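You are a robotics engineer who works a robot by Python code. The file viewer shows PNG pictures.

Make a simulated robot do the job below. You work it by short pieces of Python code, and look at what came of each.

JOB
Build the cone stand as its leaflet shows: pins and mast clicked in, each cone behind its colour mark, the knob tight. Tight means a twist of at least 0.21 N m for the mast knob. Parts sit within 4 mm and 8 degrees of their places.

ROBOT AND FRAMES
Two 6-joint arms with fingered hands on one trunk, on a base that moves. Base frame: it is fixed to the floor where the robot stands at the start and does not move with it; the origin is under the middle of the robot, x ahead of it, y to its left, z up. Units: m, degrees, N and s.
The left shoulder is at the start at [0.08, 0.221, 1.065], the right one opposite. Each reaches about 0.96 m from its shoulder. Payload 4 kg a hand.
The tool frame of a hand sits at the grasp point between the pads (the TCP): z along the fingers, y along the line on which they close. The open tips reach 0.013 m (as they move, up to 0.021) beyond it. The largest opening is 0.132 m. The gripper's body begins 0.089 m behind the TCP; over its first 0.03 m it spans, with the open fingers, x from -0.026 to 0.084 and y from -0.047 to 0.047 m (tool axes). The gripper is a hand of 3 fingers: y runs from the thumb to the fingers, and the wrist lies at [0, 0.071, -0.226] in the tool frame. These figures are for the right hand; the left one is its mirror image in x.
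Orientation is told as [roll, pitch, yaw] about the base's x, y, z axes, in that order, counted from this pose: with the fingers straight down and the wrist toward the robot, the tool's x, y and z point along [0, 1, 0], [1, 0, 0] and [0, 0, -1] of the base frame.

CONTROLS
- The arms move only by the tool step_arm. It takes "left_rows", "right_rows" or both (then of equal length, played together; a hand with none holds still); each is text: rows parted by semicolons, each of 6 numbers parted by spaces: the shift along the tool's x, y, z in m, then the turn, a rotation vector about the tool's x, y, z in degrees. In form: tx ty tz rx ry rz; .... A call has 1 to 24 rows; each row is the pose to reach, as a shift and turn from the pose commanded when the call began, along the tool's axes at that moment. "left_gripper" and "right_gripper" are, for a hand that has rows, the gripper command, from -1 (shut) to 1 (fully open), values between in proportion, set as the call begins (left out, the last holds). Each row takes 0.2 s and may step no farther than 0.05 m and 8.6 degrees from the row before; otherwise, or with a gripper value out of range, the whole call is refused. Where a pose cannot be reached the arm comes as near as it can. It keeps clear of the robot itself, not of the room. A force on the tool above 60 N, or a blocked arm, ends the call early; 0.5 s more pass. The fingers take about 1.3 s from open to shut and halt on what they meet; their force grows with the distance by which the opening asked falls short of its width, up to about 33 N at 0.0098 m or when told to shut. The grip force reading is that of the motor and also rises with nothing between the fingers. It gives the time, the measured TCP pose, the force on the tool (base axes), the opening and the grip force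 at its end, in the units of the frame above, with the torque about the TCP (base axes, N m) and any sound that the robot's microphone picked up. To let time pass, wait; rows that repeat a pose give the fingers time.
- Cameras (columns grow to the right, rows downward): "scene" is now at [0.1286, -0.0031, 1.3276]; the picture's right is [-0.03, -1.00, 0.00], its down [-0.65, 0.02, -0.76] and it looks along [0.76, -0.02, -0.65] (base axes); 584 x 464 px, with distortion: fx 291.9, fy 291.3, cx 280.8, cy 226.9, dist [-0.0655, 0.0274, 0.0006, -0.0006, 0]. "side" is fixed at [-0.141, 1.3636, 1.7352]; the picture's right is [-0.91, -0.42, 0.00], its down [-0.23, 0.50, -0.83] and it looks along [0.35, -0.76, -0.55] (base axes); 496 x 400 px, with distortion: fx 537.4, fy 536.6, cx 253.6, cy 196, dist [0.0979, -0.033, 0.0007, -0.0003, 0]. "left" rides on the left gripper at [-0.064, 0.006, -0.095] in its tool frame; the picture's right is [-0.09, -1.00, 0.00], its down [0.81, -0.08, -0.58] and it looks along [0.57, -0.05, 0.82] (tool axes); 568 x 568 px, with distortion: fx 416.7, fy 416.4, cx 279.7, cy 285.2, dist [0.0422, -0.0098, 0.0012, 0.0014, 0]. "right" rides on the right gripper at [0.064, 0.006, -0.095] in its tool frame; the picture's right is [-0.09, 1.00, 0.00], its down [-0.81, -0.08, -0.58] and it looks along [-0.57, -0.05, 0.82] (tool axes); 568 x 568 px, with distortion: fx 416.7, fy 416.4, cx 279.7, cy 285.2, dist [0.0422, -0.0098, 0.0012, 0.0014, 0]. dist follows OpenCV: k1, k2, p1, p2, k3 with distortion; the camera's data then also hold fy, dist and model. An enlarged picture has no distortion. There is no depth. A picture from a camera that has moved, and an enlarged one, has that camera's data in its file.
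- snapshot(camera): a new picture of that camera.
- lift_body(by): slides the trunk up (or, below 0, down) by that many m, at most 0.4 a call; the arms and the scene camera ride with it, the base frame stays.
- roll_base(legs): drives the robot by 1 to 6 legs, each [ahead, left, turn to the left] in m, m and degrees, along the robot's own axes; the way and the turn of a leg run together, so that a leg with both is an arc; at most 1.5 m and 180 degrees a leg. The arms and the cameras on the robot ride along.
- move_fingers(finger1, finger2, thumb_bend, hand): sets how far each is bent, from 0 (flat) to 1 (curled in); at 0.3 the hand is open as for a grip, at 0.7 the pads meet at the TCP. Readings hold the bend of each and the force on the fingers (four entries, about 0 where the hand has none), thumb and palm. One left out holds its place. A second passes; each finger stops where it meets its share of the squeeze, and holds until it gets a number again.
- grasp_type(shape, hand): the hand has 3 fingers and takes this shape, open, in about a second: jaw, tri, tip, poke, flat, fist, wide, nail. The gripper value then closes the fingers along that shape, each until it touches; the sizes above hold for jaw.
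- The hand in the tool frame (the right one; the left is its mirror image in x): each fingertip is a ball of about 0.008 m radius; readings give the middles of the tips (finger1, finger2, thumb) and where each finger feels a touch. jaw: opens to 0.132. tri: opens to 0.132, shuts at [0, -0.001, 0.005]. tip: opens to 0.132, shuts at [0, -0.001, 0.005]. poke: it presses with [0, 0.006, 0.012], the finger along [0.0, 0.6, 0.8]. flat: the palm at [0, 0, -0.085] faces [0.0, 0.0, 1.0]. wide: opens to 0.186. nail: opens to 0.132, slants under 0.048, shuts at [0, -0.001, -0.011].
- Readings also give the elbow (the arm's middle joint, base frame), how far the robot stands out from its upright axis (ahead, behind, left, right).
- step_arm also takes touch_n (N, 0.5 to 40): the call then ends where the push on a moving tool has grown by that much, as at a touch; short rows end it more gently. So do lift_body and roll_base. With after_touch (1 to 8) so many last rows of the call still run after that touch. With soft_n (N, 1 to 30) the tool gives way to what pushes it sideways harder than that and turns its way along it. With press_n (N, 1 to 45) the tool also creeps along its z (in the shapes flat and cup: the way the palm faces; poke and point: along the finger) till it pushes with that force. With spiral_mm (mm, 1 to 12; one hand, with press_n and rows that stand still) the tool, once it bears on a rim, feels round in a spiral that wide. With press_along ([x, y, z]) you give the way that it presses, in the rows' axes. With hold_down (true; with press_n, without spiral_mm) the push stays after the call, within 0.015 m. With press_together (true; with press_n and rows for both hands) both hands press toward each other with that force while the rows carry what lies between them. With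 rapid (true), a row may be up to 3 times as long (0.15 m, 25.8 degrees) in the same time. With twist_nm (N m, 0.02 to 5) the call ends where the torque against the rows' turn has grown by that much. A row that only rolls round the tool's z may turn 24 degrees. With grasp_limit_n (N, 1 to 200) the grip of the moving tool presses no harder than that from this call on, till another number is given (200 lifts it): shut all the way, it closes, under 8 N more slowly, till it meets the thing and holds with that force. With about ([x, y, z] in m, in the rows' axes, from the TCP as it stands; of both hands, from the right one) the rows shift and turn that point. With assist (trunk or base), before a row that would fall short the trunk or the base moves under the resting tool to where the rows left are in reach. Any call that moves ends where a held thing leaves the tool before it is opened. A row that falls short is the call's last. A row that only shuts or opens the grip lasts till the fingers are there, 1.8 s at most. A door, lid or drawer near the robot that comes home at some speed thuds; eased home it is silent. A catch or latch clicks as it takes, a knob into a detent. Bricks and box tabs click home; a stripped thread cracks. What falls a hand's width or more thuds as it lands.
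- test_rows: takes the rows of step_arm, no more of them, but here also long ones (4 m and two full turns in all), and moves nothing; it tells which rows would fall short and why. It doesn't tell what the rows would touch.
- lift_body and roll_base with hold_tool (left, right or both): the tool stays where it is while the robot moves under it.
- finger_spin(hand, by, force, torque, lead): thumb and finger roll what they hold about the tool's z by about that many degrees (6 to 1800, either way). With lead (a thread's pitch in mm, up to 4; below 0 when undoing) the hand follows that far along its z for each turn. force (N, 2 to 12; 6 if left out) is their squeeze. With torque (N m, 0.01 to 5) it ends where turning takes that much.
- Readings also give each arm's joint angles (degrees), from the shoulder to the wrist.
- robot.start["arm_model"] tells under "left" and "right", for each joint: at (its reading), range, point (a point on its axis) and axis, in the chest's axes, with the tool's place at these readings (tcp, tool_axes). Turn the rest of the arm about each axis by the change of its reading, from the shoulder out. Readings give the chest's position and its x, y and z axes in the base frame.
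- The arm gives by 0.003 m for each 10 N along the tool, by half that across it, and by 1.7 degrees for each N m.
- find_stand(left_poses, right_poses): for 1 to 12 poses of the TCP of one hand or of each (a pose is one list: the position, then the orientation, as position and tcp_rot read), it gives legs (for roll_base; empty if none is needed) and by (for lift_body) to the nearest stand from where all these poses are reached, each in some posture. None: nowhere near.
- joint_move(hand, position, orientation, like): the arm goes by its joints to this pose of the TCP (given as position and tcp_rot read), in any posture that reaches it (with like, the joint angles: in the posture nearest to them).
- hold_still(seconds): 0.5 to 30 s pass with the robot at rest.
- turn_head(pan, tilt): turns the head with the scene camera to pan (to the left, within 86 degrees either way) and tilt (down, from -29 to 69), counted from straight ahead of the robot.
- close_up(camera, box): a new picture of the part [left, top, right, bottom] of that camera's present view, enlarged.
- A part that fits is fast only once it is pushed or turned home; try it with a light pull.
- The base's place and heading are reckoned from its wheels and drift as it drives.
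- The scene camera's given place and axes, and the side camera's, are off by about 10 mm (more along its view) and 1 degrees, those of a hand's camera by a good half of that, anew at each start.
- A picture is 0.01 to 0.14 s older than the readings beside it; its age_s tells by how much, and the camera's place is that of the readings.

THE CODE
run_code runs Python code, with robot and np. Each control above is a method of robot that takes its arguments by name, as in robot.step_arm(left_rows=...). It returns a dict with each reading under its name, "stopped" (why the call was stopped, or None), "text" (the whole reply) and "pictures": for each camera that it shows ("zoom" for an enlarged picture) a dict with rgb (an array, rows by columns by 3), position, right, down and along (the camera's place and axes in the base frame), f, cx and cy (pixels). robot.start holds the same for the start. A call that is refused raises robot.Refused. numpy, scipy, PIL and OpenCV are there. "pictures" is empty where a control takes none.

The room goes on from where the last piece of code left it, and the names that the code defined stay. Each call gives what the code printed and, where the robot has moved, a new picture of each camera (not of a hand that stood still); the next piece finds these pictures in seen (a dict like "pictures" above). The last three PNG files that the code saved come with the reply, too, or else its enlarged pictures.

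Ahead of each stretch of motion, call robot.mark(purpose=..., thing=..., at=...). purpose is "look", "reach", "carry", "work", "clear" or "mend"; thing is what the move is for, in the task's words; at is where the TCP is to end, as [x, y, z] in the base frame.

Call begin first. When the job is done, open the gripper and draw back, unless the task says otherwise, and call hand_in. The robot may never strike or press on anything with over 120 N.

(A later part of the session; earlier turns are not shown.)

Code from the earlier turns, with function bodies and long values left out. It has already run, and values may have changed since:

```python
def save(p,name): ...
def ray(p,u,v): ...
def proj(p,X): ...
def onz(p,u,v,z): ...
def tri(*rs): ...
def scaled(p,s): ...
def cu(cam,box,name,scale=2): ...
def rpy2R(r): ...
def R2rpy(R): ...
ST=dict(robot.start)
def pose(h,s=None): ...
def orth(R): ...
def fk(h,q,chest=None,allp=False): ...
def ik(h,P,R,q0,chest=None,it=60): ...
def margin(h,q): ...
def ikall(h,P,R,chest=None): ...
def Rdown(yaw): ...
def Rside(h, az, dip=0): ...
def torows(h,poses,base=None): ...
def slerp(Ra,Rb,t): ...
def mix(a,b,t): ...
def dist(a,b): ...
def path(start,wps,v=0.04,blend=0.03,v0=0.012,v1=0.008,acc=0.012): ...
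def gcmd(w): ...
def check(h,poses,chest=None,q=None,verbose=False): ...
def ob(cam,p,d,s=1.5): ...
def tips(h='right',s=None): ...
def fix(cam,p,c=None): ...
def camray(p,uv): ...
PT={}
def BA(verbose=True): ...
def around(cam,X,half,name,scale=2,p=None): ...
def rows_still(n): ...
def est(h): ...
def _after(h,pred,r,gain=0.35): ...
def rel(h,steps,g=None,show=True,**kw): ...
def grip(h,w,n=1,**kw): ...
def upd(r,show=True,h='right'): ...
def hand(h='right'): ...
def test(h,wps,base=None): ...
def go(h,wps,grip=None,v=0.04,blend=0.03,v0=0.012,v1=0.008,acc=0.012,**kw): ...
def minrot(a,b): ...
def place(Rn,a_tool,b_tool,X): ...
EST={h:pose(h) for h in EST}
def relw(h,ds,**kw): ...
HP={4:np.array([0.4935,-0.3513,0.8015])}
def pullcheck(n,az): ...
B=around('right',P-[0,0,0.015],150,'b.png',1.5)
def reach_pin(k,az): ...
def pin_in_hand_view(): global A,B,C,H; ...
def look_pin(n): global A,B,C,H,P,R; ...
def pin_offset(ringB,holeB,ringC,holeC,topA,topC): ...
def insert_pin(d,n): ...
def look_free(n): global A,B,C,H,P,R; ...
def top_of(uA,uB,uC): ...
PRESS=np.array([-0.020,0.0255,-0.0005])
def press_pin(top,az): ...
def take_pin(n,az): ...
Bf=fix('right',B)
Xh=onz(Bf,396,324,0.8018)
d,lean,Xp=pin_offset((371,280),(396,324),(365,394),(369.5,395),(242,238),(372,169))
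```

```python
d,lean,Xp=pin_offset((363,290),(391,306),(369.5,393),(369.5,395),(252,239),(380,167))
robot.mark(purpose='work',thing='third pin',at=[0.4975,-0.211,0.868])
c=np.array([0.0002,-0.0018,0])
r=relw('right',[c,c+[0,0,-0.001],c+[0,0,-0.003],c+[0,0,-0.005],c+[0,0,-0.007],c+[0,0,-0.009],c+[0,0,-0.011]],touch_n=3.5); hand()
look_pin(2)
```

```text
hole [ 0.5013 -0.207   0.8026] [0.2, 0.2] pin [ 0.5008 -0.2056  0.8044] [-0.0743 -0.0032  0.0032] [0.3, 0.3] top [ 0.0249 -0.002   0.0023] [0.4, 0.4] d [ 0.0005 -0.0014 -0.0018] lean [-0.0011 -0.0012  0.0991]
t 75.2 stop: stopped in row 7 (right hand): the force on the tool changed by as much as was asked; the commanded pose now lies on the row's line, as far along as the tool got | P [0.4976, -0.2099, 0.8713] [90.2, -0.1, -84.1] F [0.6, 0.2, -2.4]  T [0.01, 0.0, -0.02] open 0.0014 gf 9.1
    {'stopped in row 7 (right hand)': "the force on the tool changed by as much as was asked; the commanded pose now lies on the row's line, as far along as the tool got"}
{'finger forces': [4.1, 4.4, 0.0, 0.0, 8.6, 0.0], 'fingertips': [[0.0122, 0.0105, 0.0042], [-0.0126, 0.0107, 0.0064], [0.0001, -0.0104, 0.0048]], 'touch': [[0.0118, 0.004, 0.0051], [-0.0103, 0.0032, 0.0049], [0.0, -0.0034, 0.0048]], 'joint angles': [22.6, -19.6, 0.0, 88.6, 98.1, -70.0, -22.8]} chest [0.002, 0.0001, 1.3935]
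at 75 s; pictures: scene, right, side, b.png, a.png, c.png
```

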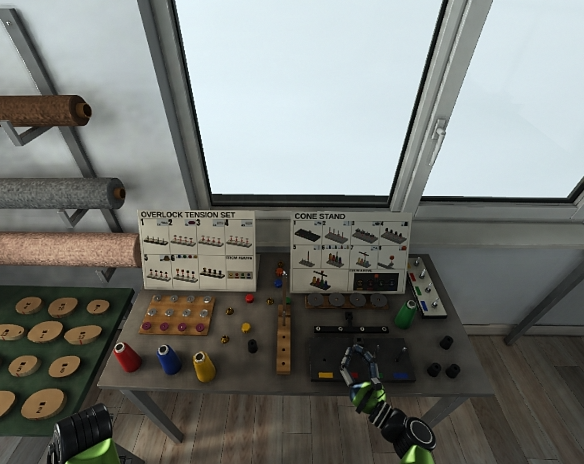

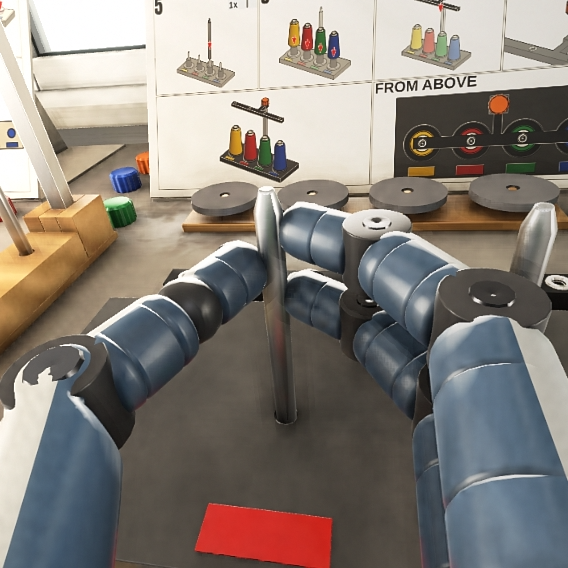

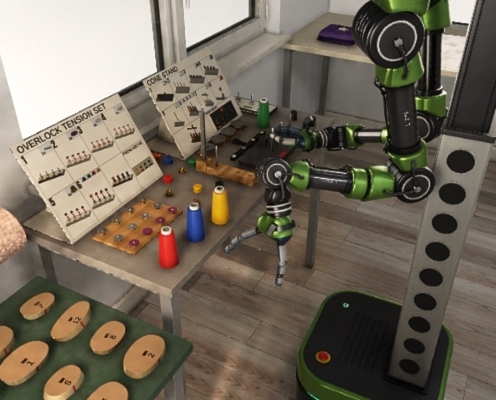

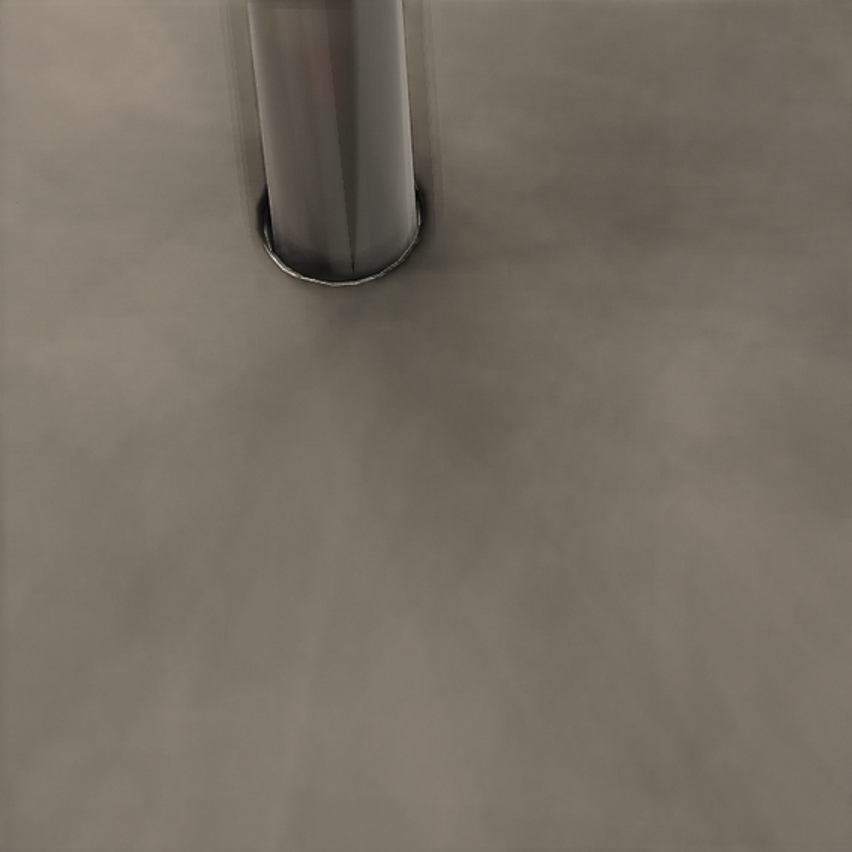

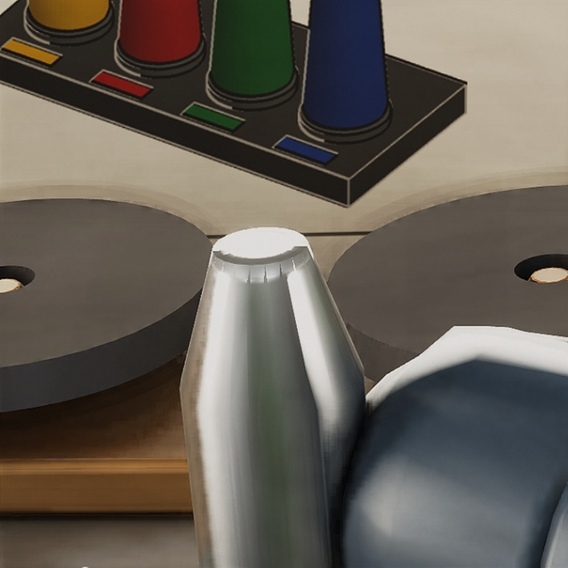

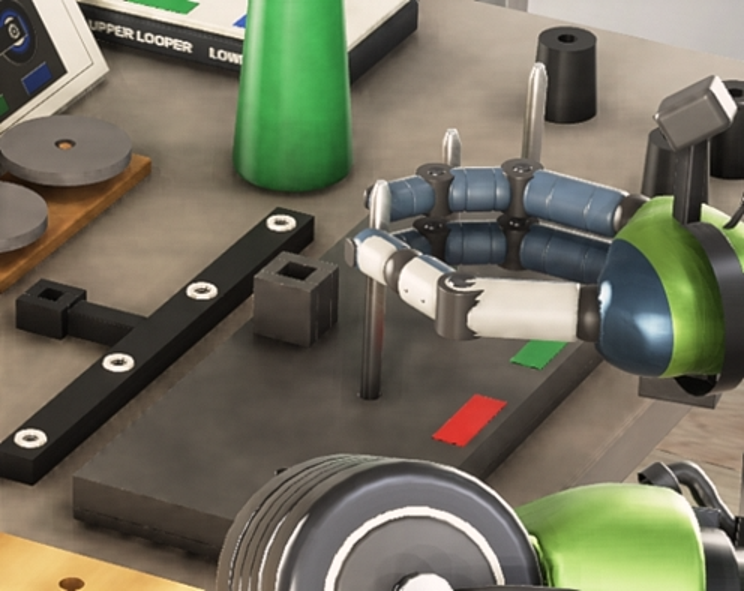

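```python
r=grip('right',0.024,1)
look_free(2)
```

```text
t 76.5 stop: None | P [0.4968, -0.2109, 0.871] [90.3, -0.1, -84.1] F [0.2, -1.3, 0.8] [0.29, 0.05, -0.76] T [-0.03, 0.01, 0.01] open 0.0223 gf 0.0
at 77 s; pictures: scene, right, side, b.png, a.png, c.png
```

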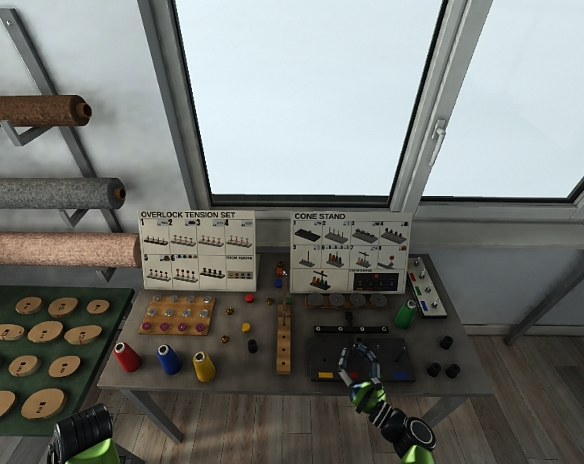

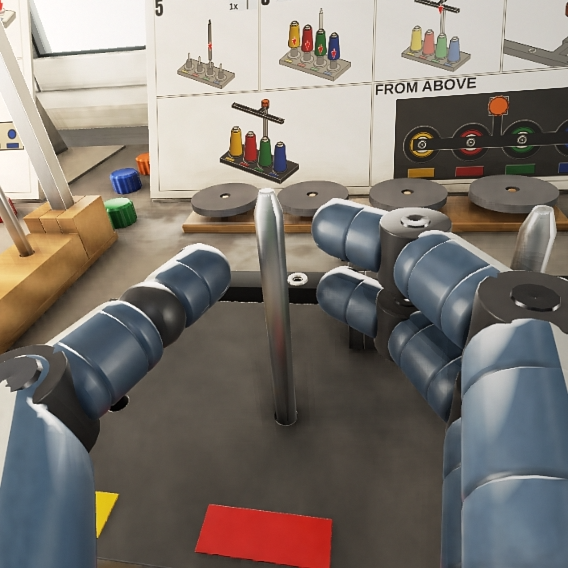

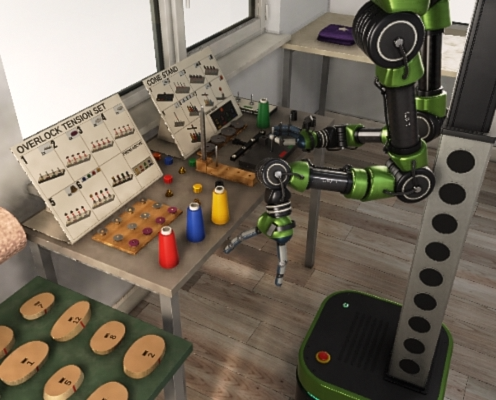

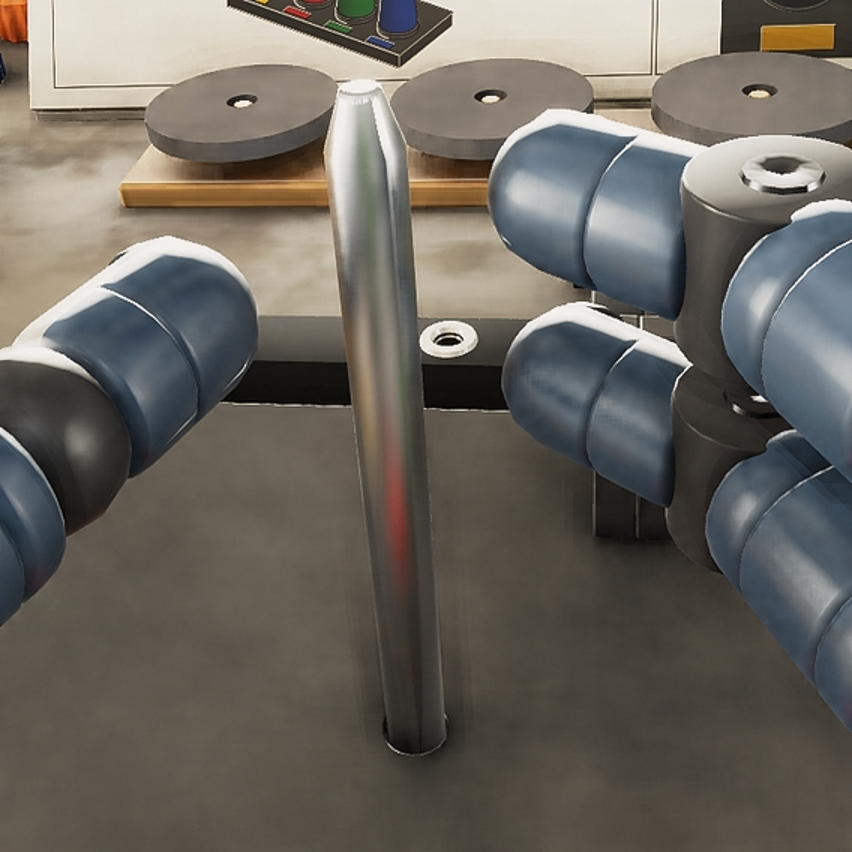

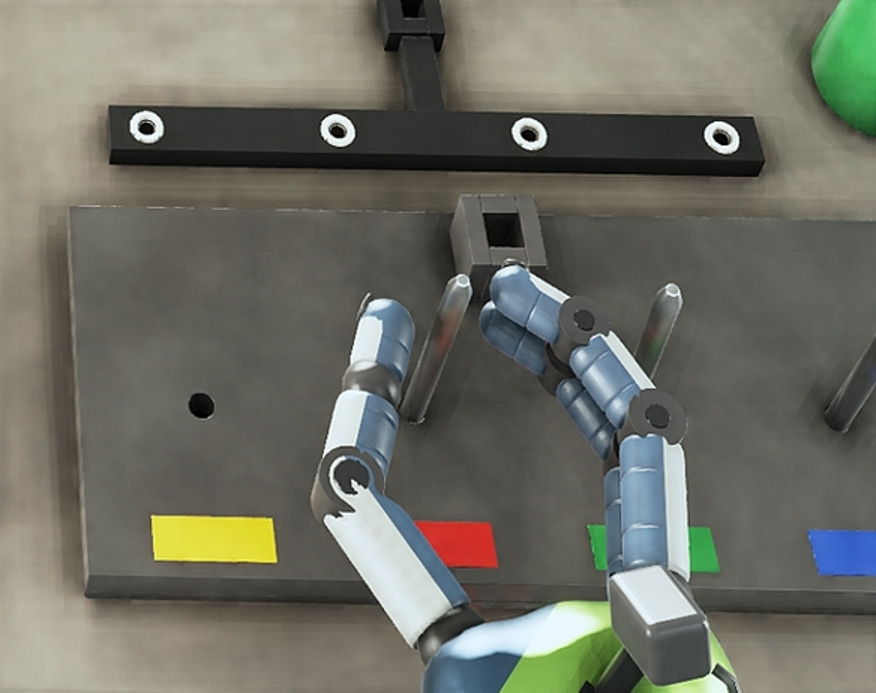

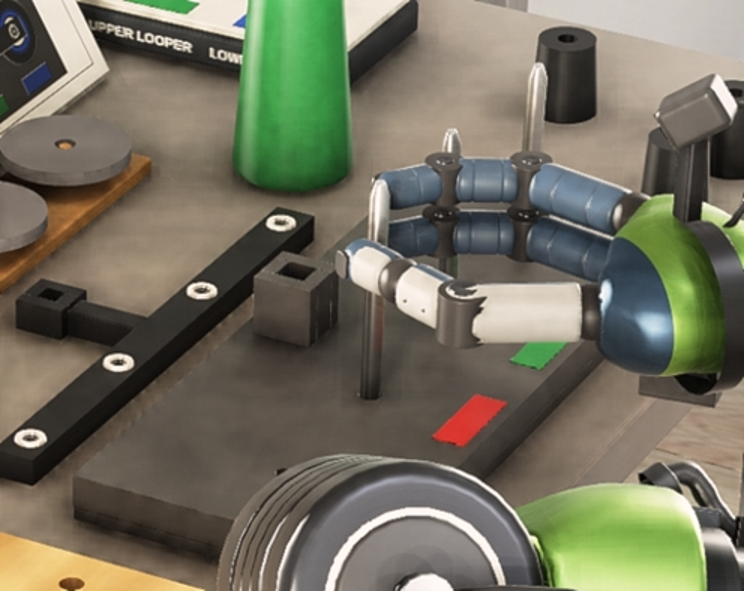

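```python
top=top_of((463,282),(359,88),(380,182))
r=press_pin(top,6)
assert r.get('heard')=='snap'
EST['right']=(np.r_[ST['right_position'][:2],0.899],EST['right'][1])
HP[2]=np.array([0.5014,-0.2080,0.8015])
r=pullcheck(2,6)
assert r['stopped'] and ST['right_position'][2]<0.8675
def reach_pin(k,az):
    Rg=Rside('right',az); t=PT['pin%dtop'%k]+[0,0.001,0]; g=np.array([t[0],t[1],0.861])-Rg@np.array([0,0.0,0.0033])
    P,R=est('right')
    robot.mark(purpose='clear',thing='pin',at=(P+[0,0,0.05]).tolist())
    grip('right',0.024,1,show=False)
    robot.mark(purpose='reach',thing='pin',at=g.tolist())
    pre=g-Rg[:,2]*0.04
    return go('right',[(P+[-0.002,0,0.058],R),(pre+[-0.01,-0.025,0.05],Rg),(pre,Rg),(g,Rg)],blend=[0.02,0.03,0.02],v=0.045,v0=0.012,acc=0.009,v1=0.005)
r=reach_pin(4,14)
P,R=pose('right'); pin_in_hand_view()
A=around('scene',HP[3]+[0,0.0,0.04],48,'a.png',1.5);C=around('side',HP[3]+[0,0,0.04],41,'c.png',1.5)
```

```text
top [ 0.5004 -0.2099  0.8954] [ 0.0244 -0.0006  0.0038] [0.8, 0.6, 0.3]
Traceback (most recent call last):
  File "code48", line 3, in <module>
    r=press_pin(top,6)
  File "code37", line 8, in press_pin
    go('right',[(np.r_[P[:2],over[2]+0.006],R1),(over+[0,0,0.005],R1),(over,R1)],blend=0.008,v=0.025,v0=0.01,acc=0.008,v1=0.004)
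    ~~^^^^^^^^^^^^^^^^^^^^^^^^^^^^^^^^^^^^^^^^^^^^^^^^^^^^^^^^^^^^^^^^^^^^^^^^^^^^^^^^^^^^^^^^^^^^^^^^^^^^^^^^^^^^^^^^^^^^^^^^^^
  File "code24", line 8, in go
    t=test(h,ps); assert 'every row' in t,t
                         ^^^^^^^^^^^^^^^^
AssertionError: right hand would fall short: row 4, 5, 6 (row 4: the arm would meet the robot's body; short by 0.005 m and 0.0 degrees; another posture of the arm reaches the last pose; with assist the robot looks for a place from which the rows are in reach)
at 77 s; pictures: scene, side
```

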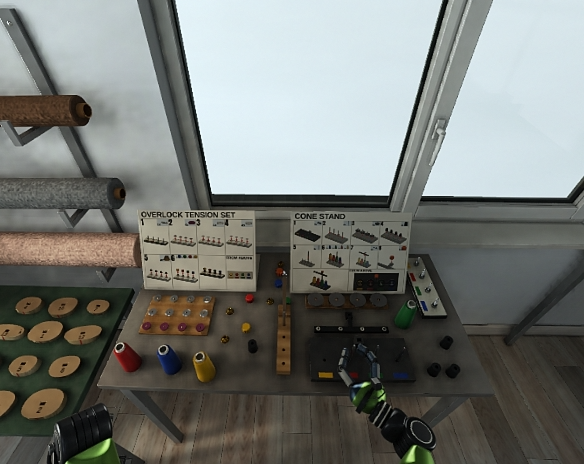

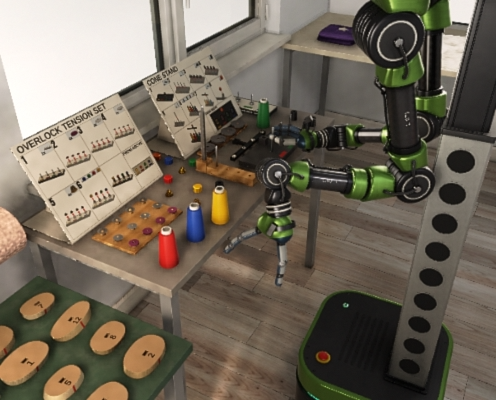

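```python
P,R=est('right')
for az in(-10,-5,0,10,14,18):
    R1=Rside('right',az); over=top+[0,0,0.002]-R1@PRESS
    ps=path(est('right'),[(np.r_[P[:2],over[2]+0.006],R1),(over+[0,0,0.005],R1),(over,R1)],0.025,0.008,0.01,0.004,0.008)
    print(az,test('right',ps)[:120],check('right',ps))
```

```text
-10 every row is in reach {'n': 8, 'margin': 39, 'err': np.float64(0.0), 'jump': 8, 'q': array([ -2., -26.,   0., 101., 115., -32., -29.])}
-5 right hand would fall short: row 3, 4 (row 3: the arm would meet the robot's body; short by 0.012 m and 3.0 degrees; ano {'n': 7, 'margin': 40, 'err': np.float64(0.0), 'jump': 8, 'q': array([  4., -26.,   0., 101., 107., -42., -22.])}
0 right hand would fall short: row 3, 4, 5, 6 (row 3: the arm would meet the robot's body; short by 0.015 m and 2.0 degree {'n': 6, 'margin': 41, 'err': np.float64(0.0), 'jump': 5, 'q': array([ 10., -25.,   0., 101., 102., -51., -18.])}
10 every row is in reach {'n': 6, 'margin': 40, 'err': np.float64(0.0), 'jump': 4, 'q': array([ 19., -22.,   0.,  99.,  95., -70., -14.])}
14 every row is in reach {'n': 6, 'margin': 34, 'err': np.float64(0.0), 'jump': 5, 'q': array([ 22., -20.,   0.,  98.,  93., -77., -13.])}
18 every row is in reach {'n': 7, 'margin': 29, 'err': np.float64(0.0), 'jump': 5, 'q': array([ 25., -19.,   0.,  97.,  91., -83., -12.])}
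at 77 s; pictures: scene, side
```

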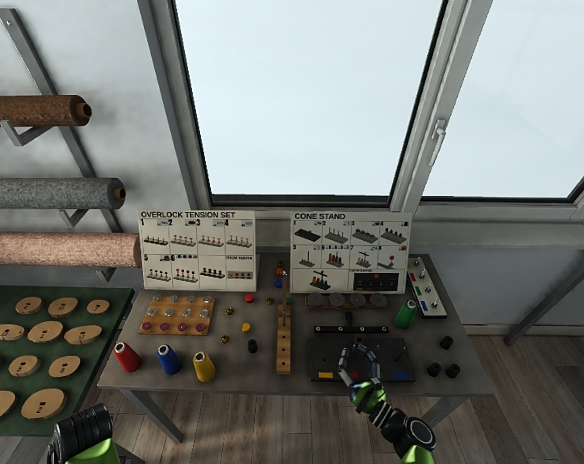

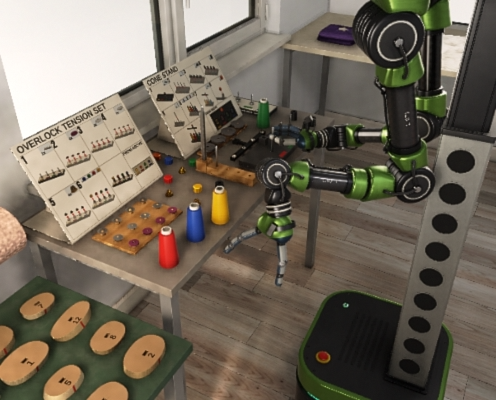

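```python
r=press_pin(top,11)
assert r.get('heard')=='snap'
EST['right']=(np.r_[ST['right_position'][:2],0.899],EST['right'][1])
HP[2]=np.array([0.5014,-0.2080,0.8015])
r=pullcheck(2,11)
assert r['stopped'] and ST['right_position'][2]<0.8675
def reach_pin(k,az):
    Rg=Rside('right',az); t=PT['pin%dtop'%k]+[0,0.001,0]; g=np.array([t[0],t[1],0.861])-Rg@np.array([0,0.0,0.0033])
    P,R=est('right')
    robot.mark(purpose='clear',thing='pin',at=(P+[0,0,0.05]).tolist())
    grip('right',0.024,1,show=False)
    robot.mark(purpose='reach',thing='pin',at=g.tolist())
    pre=g-Rg[:,2]*0.04
    return go('right',[(P+[0.002,0,0.058],R),(pre+[-0.01,-0.025,0.05],Rg),(pre,Rg),(g,Rg)],blend=[0.02,0.03,0.02],v=0.045,v0=0.012,acc=0.009,v1=0.005)
r=reach_pin(4,14)
P,R=pose('right'); pin_in_hand_view()
A=around('scene',HP[3]+[0,0.0,0.04],48,'a.png',1.5);C=around('side',HP[3]+[0,0,0.04],41,'c.png',1.5)
```

```text
t 78.1 stop: None | P [0.4959, -0.1855, 0.9173] [89.8, 0.1, -79.2] F [0.4, 0.2, 0.2]  T [0.02, -0.01, 0.01] open 0.0234 gf 0.1
t 80.0 stop: None | P [0.4969, -0.1853, 0.9047] [90.5, -0.7, -79.1] F [-0.1, -0.5, 15.1]  T [-0.44, -0.12, 0.0] open 0.023 gf 0.1
    {'heard': 'snap'}
{'finger forces': [0.0, 14.1, 0.1, 0.0, 0.0, 0.1], 'fingertips': [[0.012, 0.02, 0.0047], [-0.0117, 0.02, 0.0051], [-0.0003, -0.0218, 0.0047]], 'touch': [None, [-0.0167, 0.0252, 0.0016], None], 'joint angles': [20.2, -20.8, 0.0, 95.4, 95.1, -71.8, -17.0]} chest [-0.0007, 0.0006, 1.3937]
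t 81.8 stop: None | P [0.4971, -0.2086, 0.862] [89.9, 0.3, -79.0] F [0.5, -0.1, 0.3]  T [0.01, 0.0, 0.03] open 0.0228 gf 0.0
t 83.3 stop: None | P [0.4972, -0.2085, 0.862] [89.8, 0.2, -79.1] F [0.7, 0.3, 0.7] [-0.09, 0.07, -0.08] T [0.0, 0.01, 0.0] open 0.0045 gf 10.0
{'finger forces': [4.1, 4.9, 0.0, 0.1, 9.1, 0.0], 'fingertips': [[0.0118, 0.0117, 0.0052], [-0.0124, 0.0113, 0.0049], [0.0, -0.0088, 0.004]], 'touch': [[0.0105, 0.005, 0.005], [-0.0124, 0.0051, 0.005], [-0.0003, -0.0036, 0.0047]], 'joint angles': [25.5, -16.9, 0.0, 85.2, 95.1, -77.3, -22.0]} chest [0.0009, 0.0002, 1.3931]
t 84.5 stop: stopped in row 3 (right hand): the force on the tool changed by as much as was asked; the commanded pose now lies on the row's line, as far along as the tool got | P [0.4967, -0.2085, 0.8624] [89.8, 0.2, -79.1] F [-1.0, -0.3, -0.2]  T [0.02, 0.05, 0.02] open 0.0043 gf 9.9
    {'stopped in row 3 (right hand)': "the force on the tool changed by as much as was asked; the commanded pose now lies on the row's line, as far along as the tool got"}
{'finger forces': [4.3, 4.9, 0.0, 0.0, 8.9, 0.0], 'fingertips': [[0.0118, 0.0117, 0.0052], [-0.0124, 0.0113, 0.0049], [0.0, -0.0088, 0.004]], 'touch': [[0.0116, 0.0053, 0.0048], [-0.0124, 0.005, 0.0051], [0.0001, -0.0028, 0.0046]], 'joint angles': [25.6, -17.0, 0.0, 85.5, 95.0, -77.4, -21.9]} chest [0.0014, 0.0, 1.3931]
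t 88.2 stop: None | P [0.6208, -0.0196, 0.8605] [89.9, 0.1, -76.0] F [-0.7, 0.2, 0.2]  T [-0.03, 0.0, -0.02] open 0.0239 gf 0.2
at 88 s; pictures: scene, right, side, b.png, a.png, c.png
```

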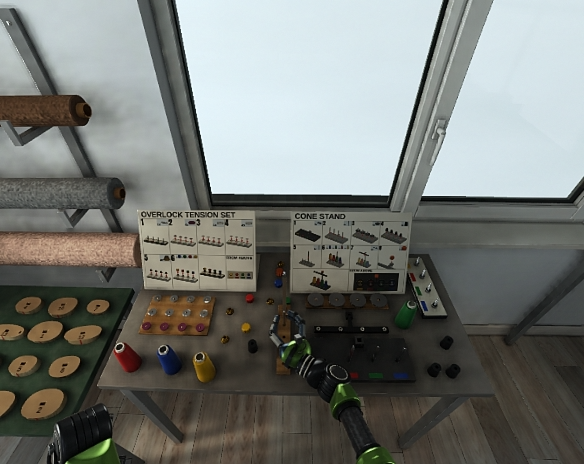

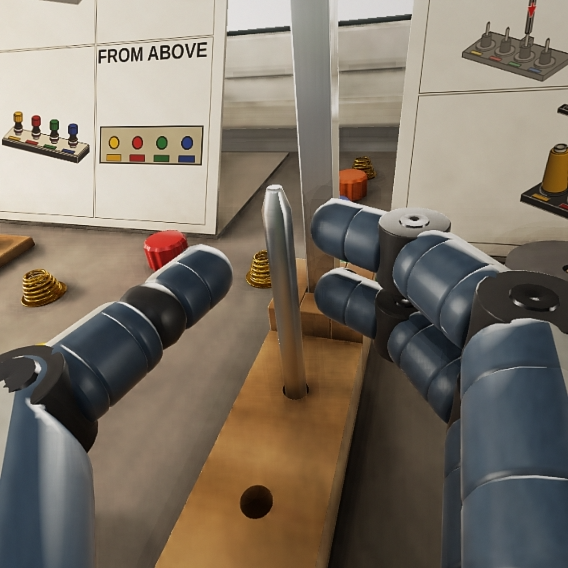

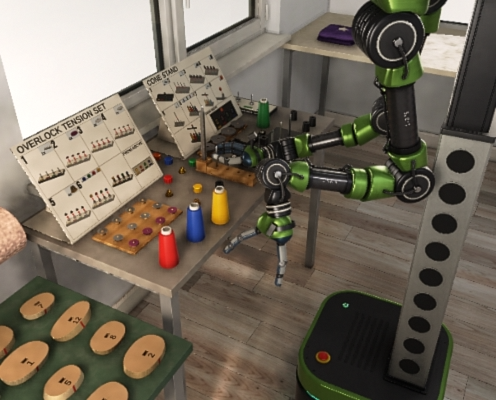

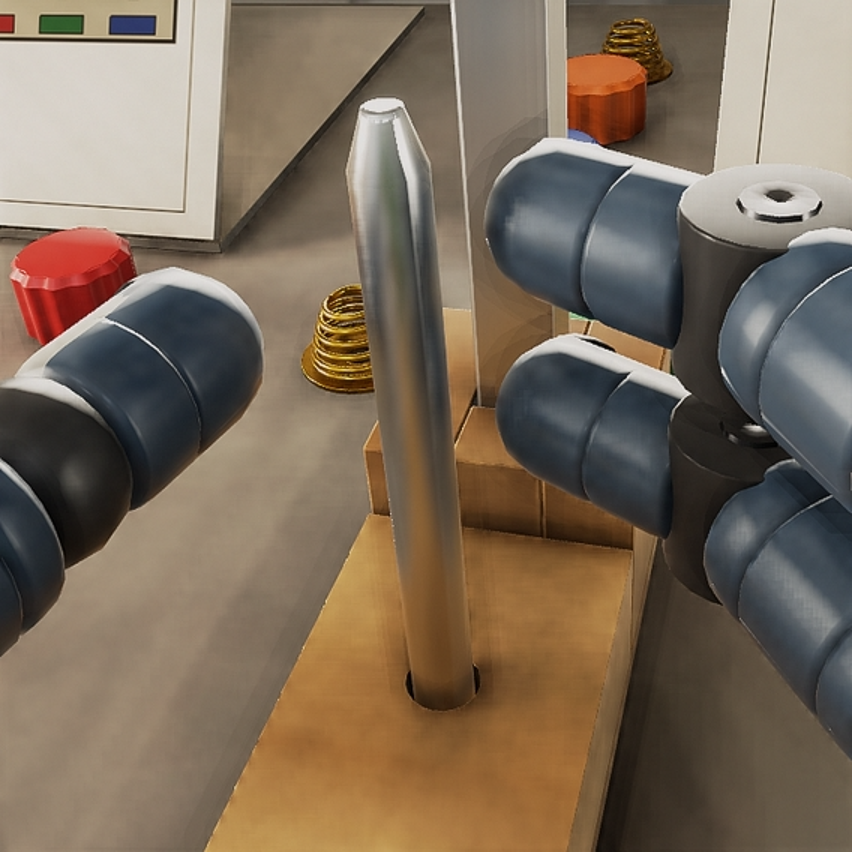

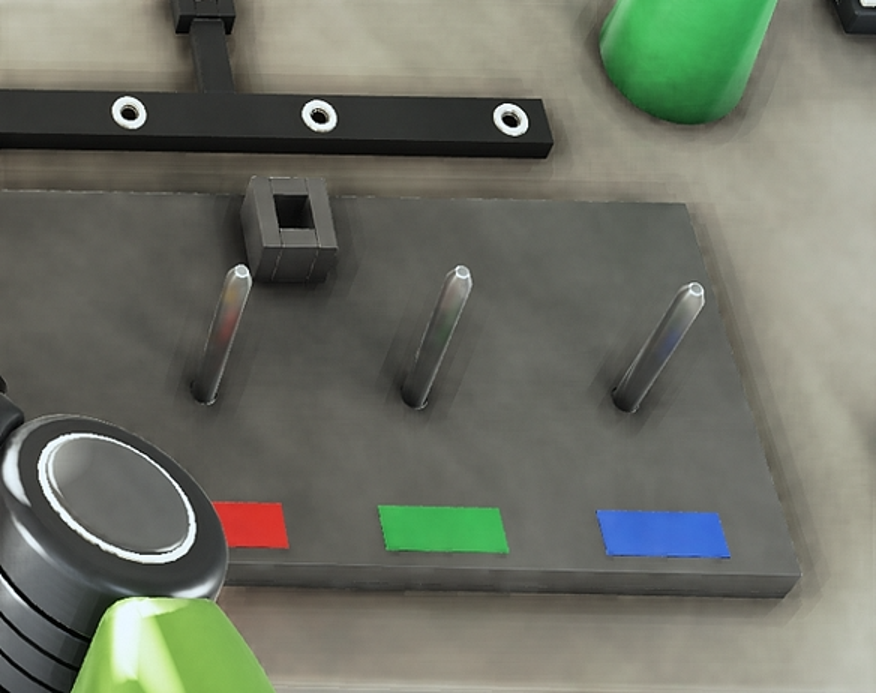

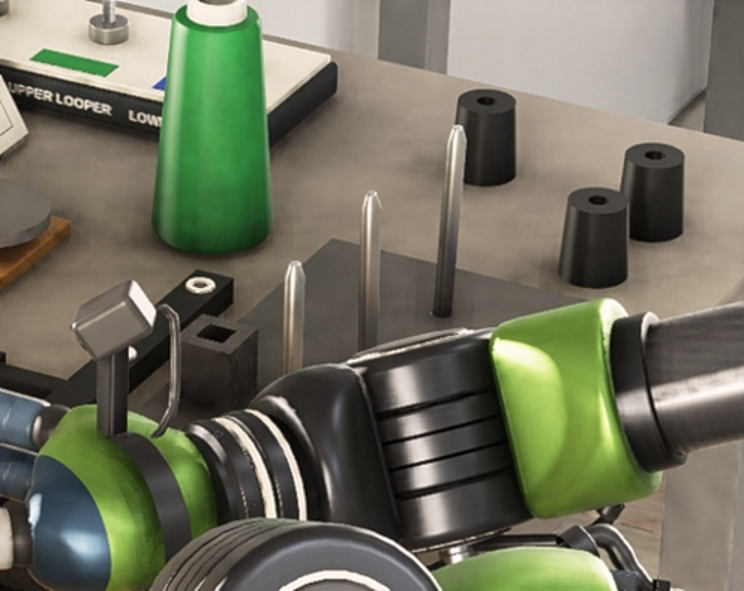

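```python
Bf=fix('right',B)
print(R.T@(onz(Bf,381,105,0.8859)-P),R.T@(onz(Bf,443,684,0.8077)-P))
HP[1]=np.array([0.5057,-0.1362,0.8015])
def take_pin(n,az):
    grip('right',0,1,grasp_limit_n=9); hand()
    t=ST['right_touch']; assert all(x is not None for x in t) and max(x[2] for x in t)<0.0072 and min(x[2] for x in t)>0.0,t
    P,R=est('right'); R1=Rside('right',az)
    tg=HP[n]+[0,0,0.005]-R1@np.array([-0.074,0.001,0.002])
    robot.mark(purpose='carry',thing='pin',at=tg.tolist())
    up=P+R[:,0]*0.045
    go('right',[(up,R),(up+(tg-up)*[0.4,0.35,0],slerp(R,R1,.5)),(tg+[0,0.005,0.02],R1),(tg,R1)],blend=[0.014,0.03,0.018],v=0.04,v0=0.008,acc=0.007,v1=0.004); hand()
    look_pin(n)
take_pin(1,12)
```

```text
[0.0254 0.0012 0.0065] [-0.0528  0.0014  0.0034]
t 89.7 stop: None | P [0.6212, -0.0198, 0.8606] [89.8, 0.2, -76.0] F [0.3, 0.0, 0.2] [-0.06, -0.01, 0.04] T [-0.02, -0.02, -0.02] open 0.004 gf 9.7
{'finger forces': [4.1, 4.0, 0.0, 0.0, 8.0, 0.0], 'fingertips': [[0.0116, 0.0106, 0.0054], [-0.0124, 0.0115, 0.0048], [-0.0001, -0.0098, 0.004]], 'touch': [[0.0106, 0.0042, 0.0056], [-0.0127, 0.0049, 0.0049], [0.0, -0.0029, 0.0045]], 'joint angles': [-12.9, 0.5, 0.0, 68.6, 112.1, -45.4, -29.9]} chest [0.001, 0.0008, 1.3938]
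t 92.3 stop: None | P [0.5032, -0.1354, 0.8806] [90.2, -0.3, -77.8] F [0.3, 0.3, -0.9]  T [0.04, -0.01, -0.04] open 0.0039 gf 8.7
{'finger forces': [4.1, 4.2, 0.0, 0.1, 8.2, 0.0], 'fingertips': [[0.0116, 0.0106, 0.0054], [-0.0117, 0.0105, 0.0052], [-0.0001, -0.0098, 0.004]], 'touch': [[0.011, 0.0034, 0.0058], [-0.0121, 0.0044, 0.0055], [-0.0004, -0.0031, 0.004]], 'joint angles': [8.2, -19.8, 0.0, 90.7, 100.6, -62.2, -22.2]} chest [0.0011, 0.0009, 1.394]
at 92 s; pictures: scene, right, side, b.png, a.png, c.png
```

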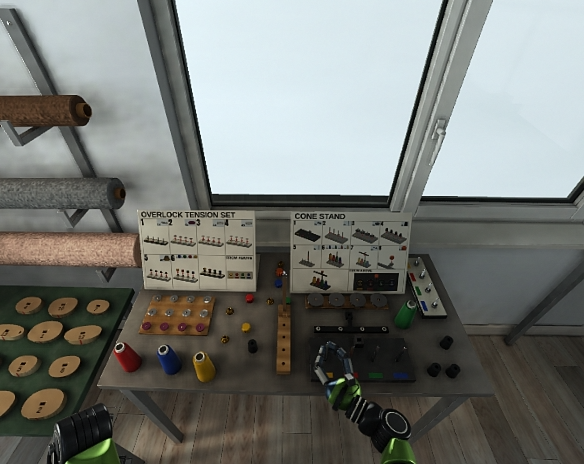

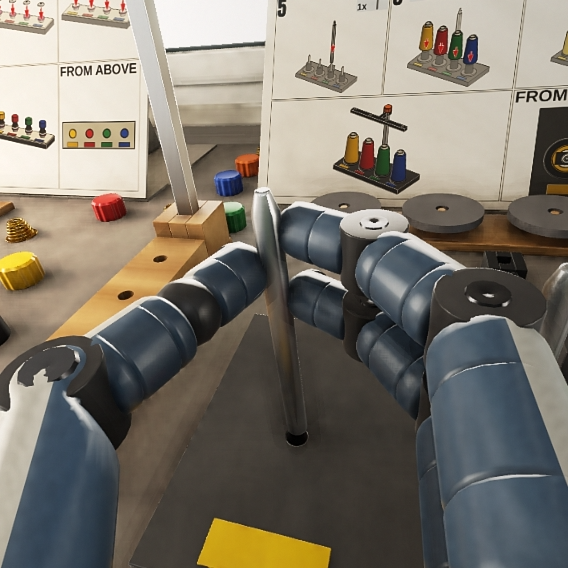

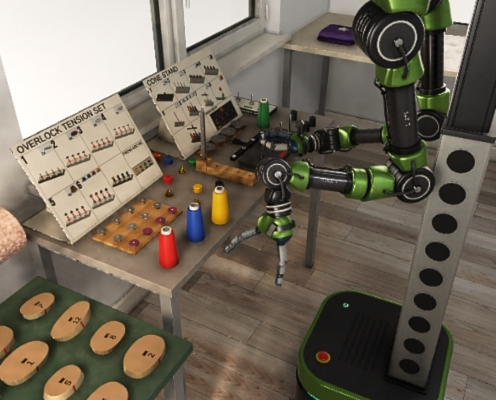

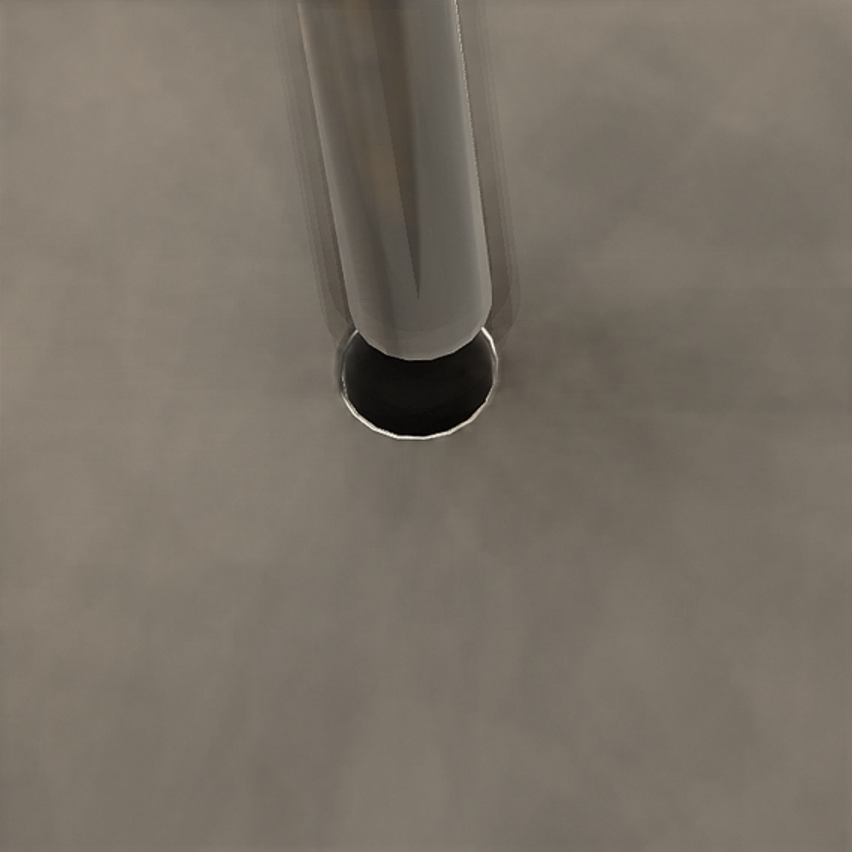

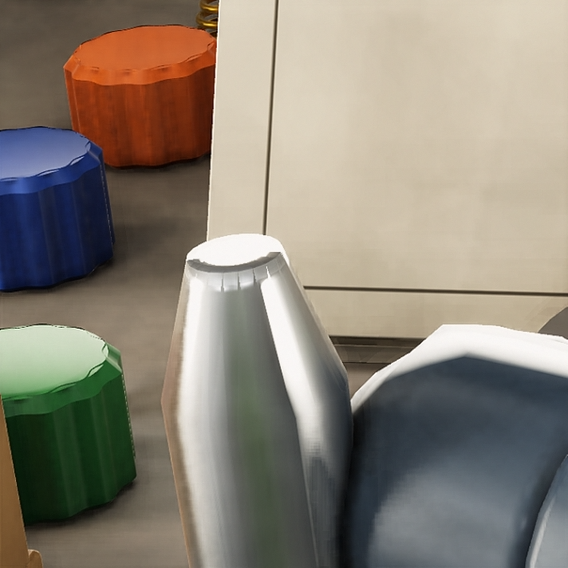

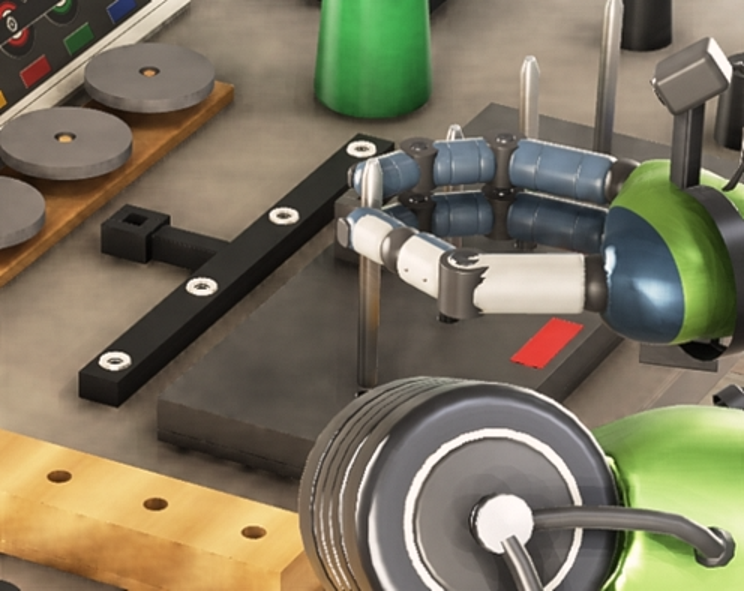

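```python
C=around('side',HP[1]+[0,0,0.01],20,'c.png',1.5)
Bf=fix('right',B)
for zh in(0.8015,0.8022):
    for zp in (0.8063,0.807): print(zh,zp,onz(Bf,419,370,zh),onz(Bf,419,370,zh)-onz(Bf,420,300,zp))
A2=around('scene',HP[1]+[0,0,0.01],24,'a.png',1.5)
```

```text
0.8015 0.8063 [ 0.5065 -0.136   0.8015] [-0.0012  0.0001 -0.0048]
0.8015 0.807 [ 0.5065 -0.136   0.8015] [-0.0006  0.0003 -0.0055]
0.8022 0.8063 [ 0.506  -0.1361  0.8022] [-0.0016  0.     -0.0041]
0.8022 0.807 [ 0.506  -0.1361  0.8022] [-0.0011  0.0002 -0.0048]
at 92 s; pictures: c.png, a.png
```

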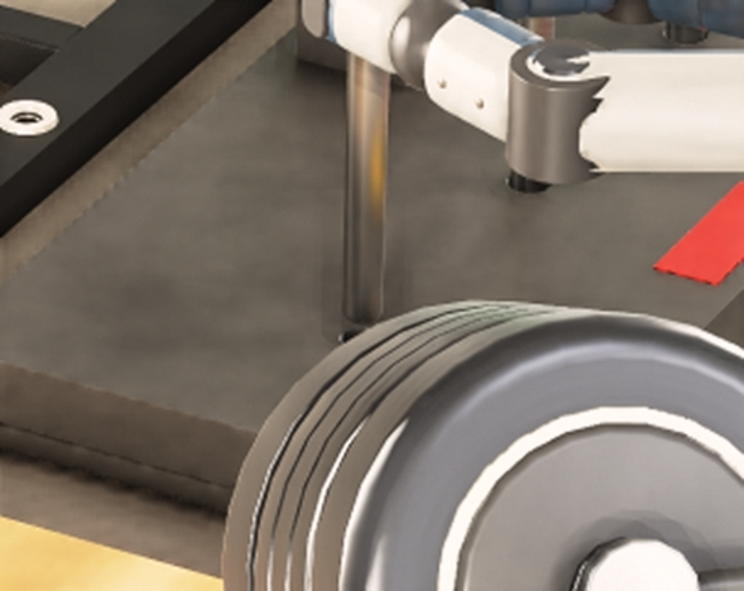

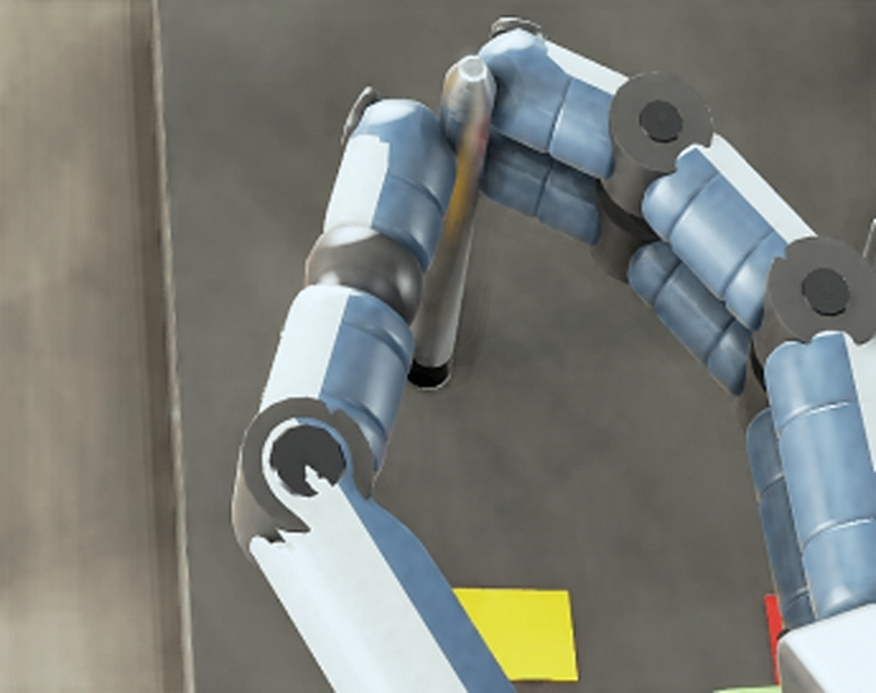

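```python
robot.mark(purpose='work',thing='last pin',at=[0.503,-0.1355,0.869])
c=np.array([-0.0007,0.0002,0])
r=relw('right',[c+[0,0,-z] for z in (0.002,0.004,0.006,0.008,0.010,0.012,0.014,0.016)],touch_n=3.5); hand()
if ST['right_position'][2]<0.872:
    r=grip('right',0.024,1); look_free(1)
else: look_pin(1)
```

```text
t 94.4 stop: stopped in row 8 (right hand): the force on the tool changed by as much as was asked; the commanded pose now lies on the row's line, as far along as the tool got | P [0.5033, -0.1345, 0.87] [90.1, -0.1, -77.8] F [0.7, -0.6, -3.3]  T [-0.01, 0.01, 0.02] open 0.0047 gf 8.9
    {'stopped in row 8 (right hand)': "the force on the tool changed by as much as was asked; the commanded pose now lies on the row's line, as far along as the tool got"}
{'finger forces': [4.1, 4.7, 0.0, 0.0, 8.6, 0.0], 'fingertips': [[0.012, 0.0086, 0.0053], [-0.0117, 0.0105, 0.0052], [0.0001, -0.0117, 0.004]], 'touch': [[0.0115, 0.0025, 0.0041], [-0.012, 0.0043, 0.0043], [0.0, -0.004, 0.0036]], 'joint angles': [8.1, -19.2, 0.0, 88.3, 101.5, -62.3, -24.0]} chest [0.0013, 0.0008, 1.3939]
t 95.6 stop: None | P [0.5034, -0.1339, 0.8704] [90.3, -0.3, -77.9] F [-0.1, 0.8, 0.3] [-0.21, -0.06, -1.18] T [-0.01, -0.02, 0.0] open 0.0235 gf 0.0
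at 96 s; pictures: scene, right, side, b.png, a.png, c.png
```

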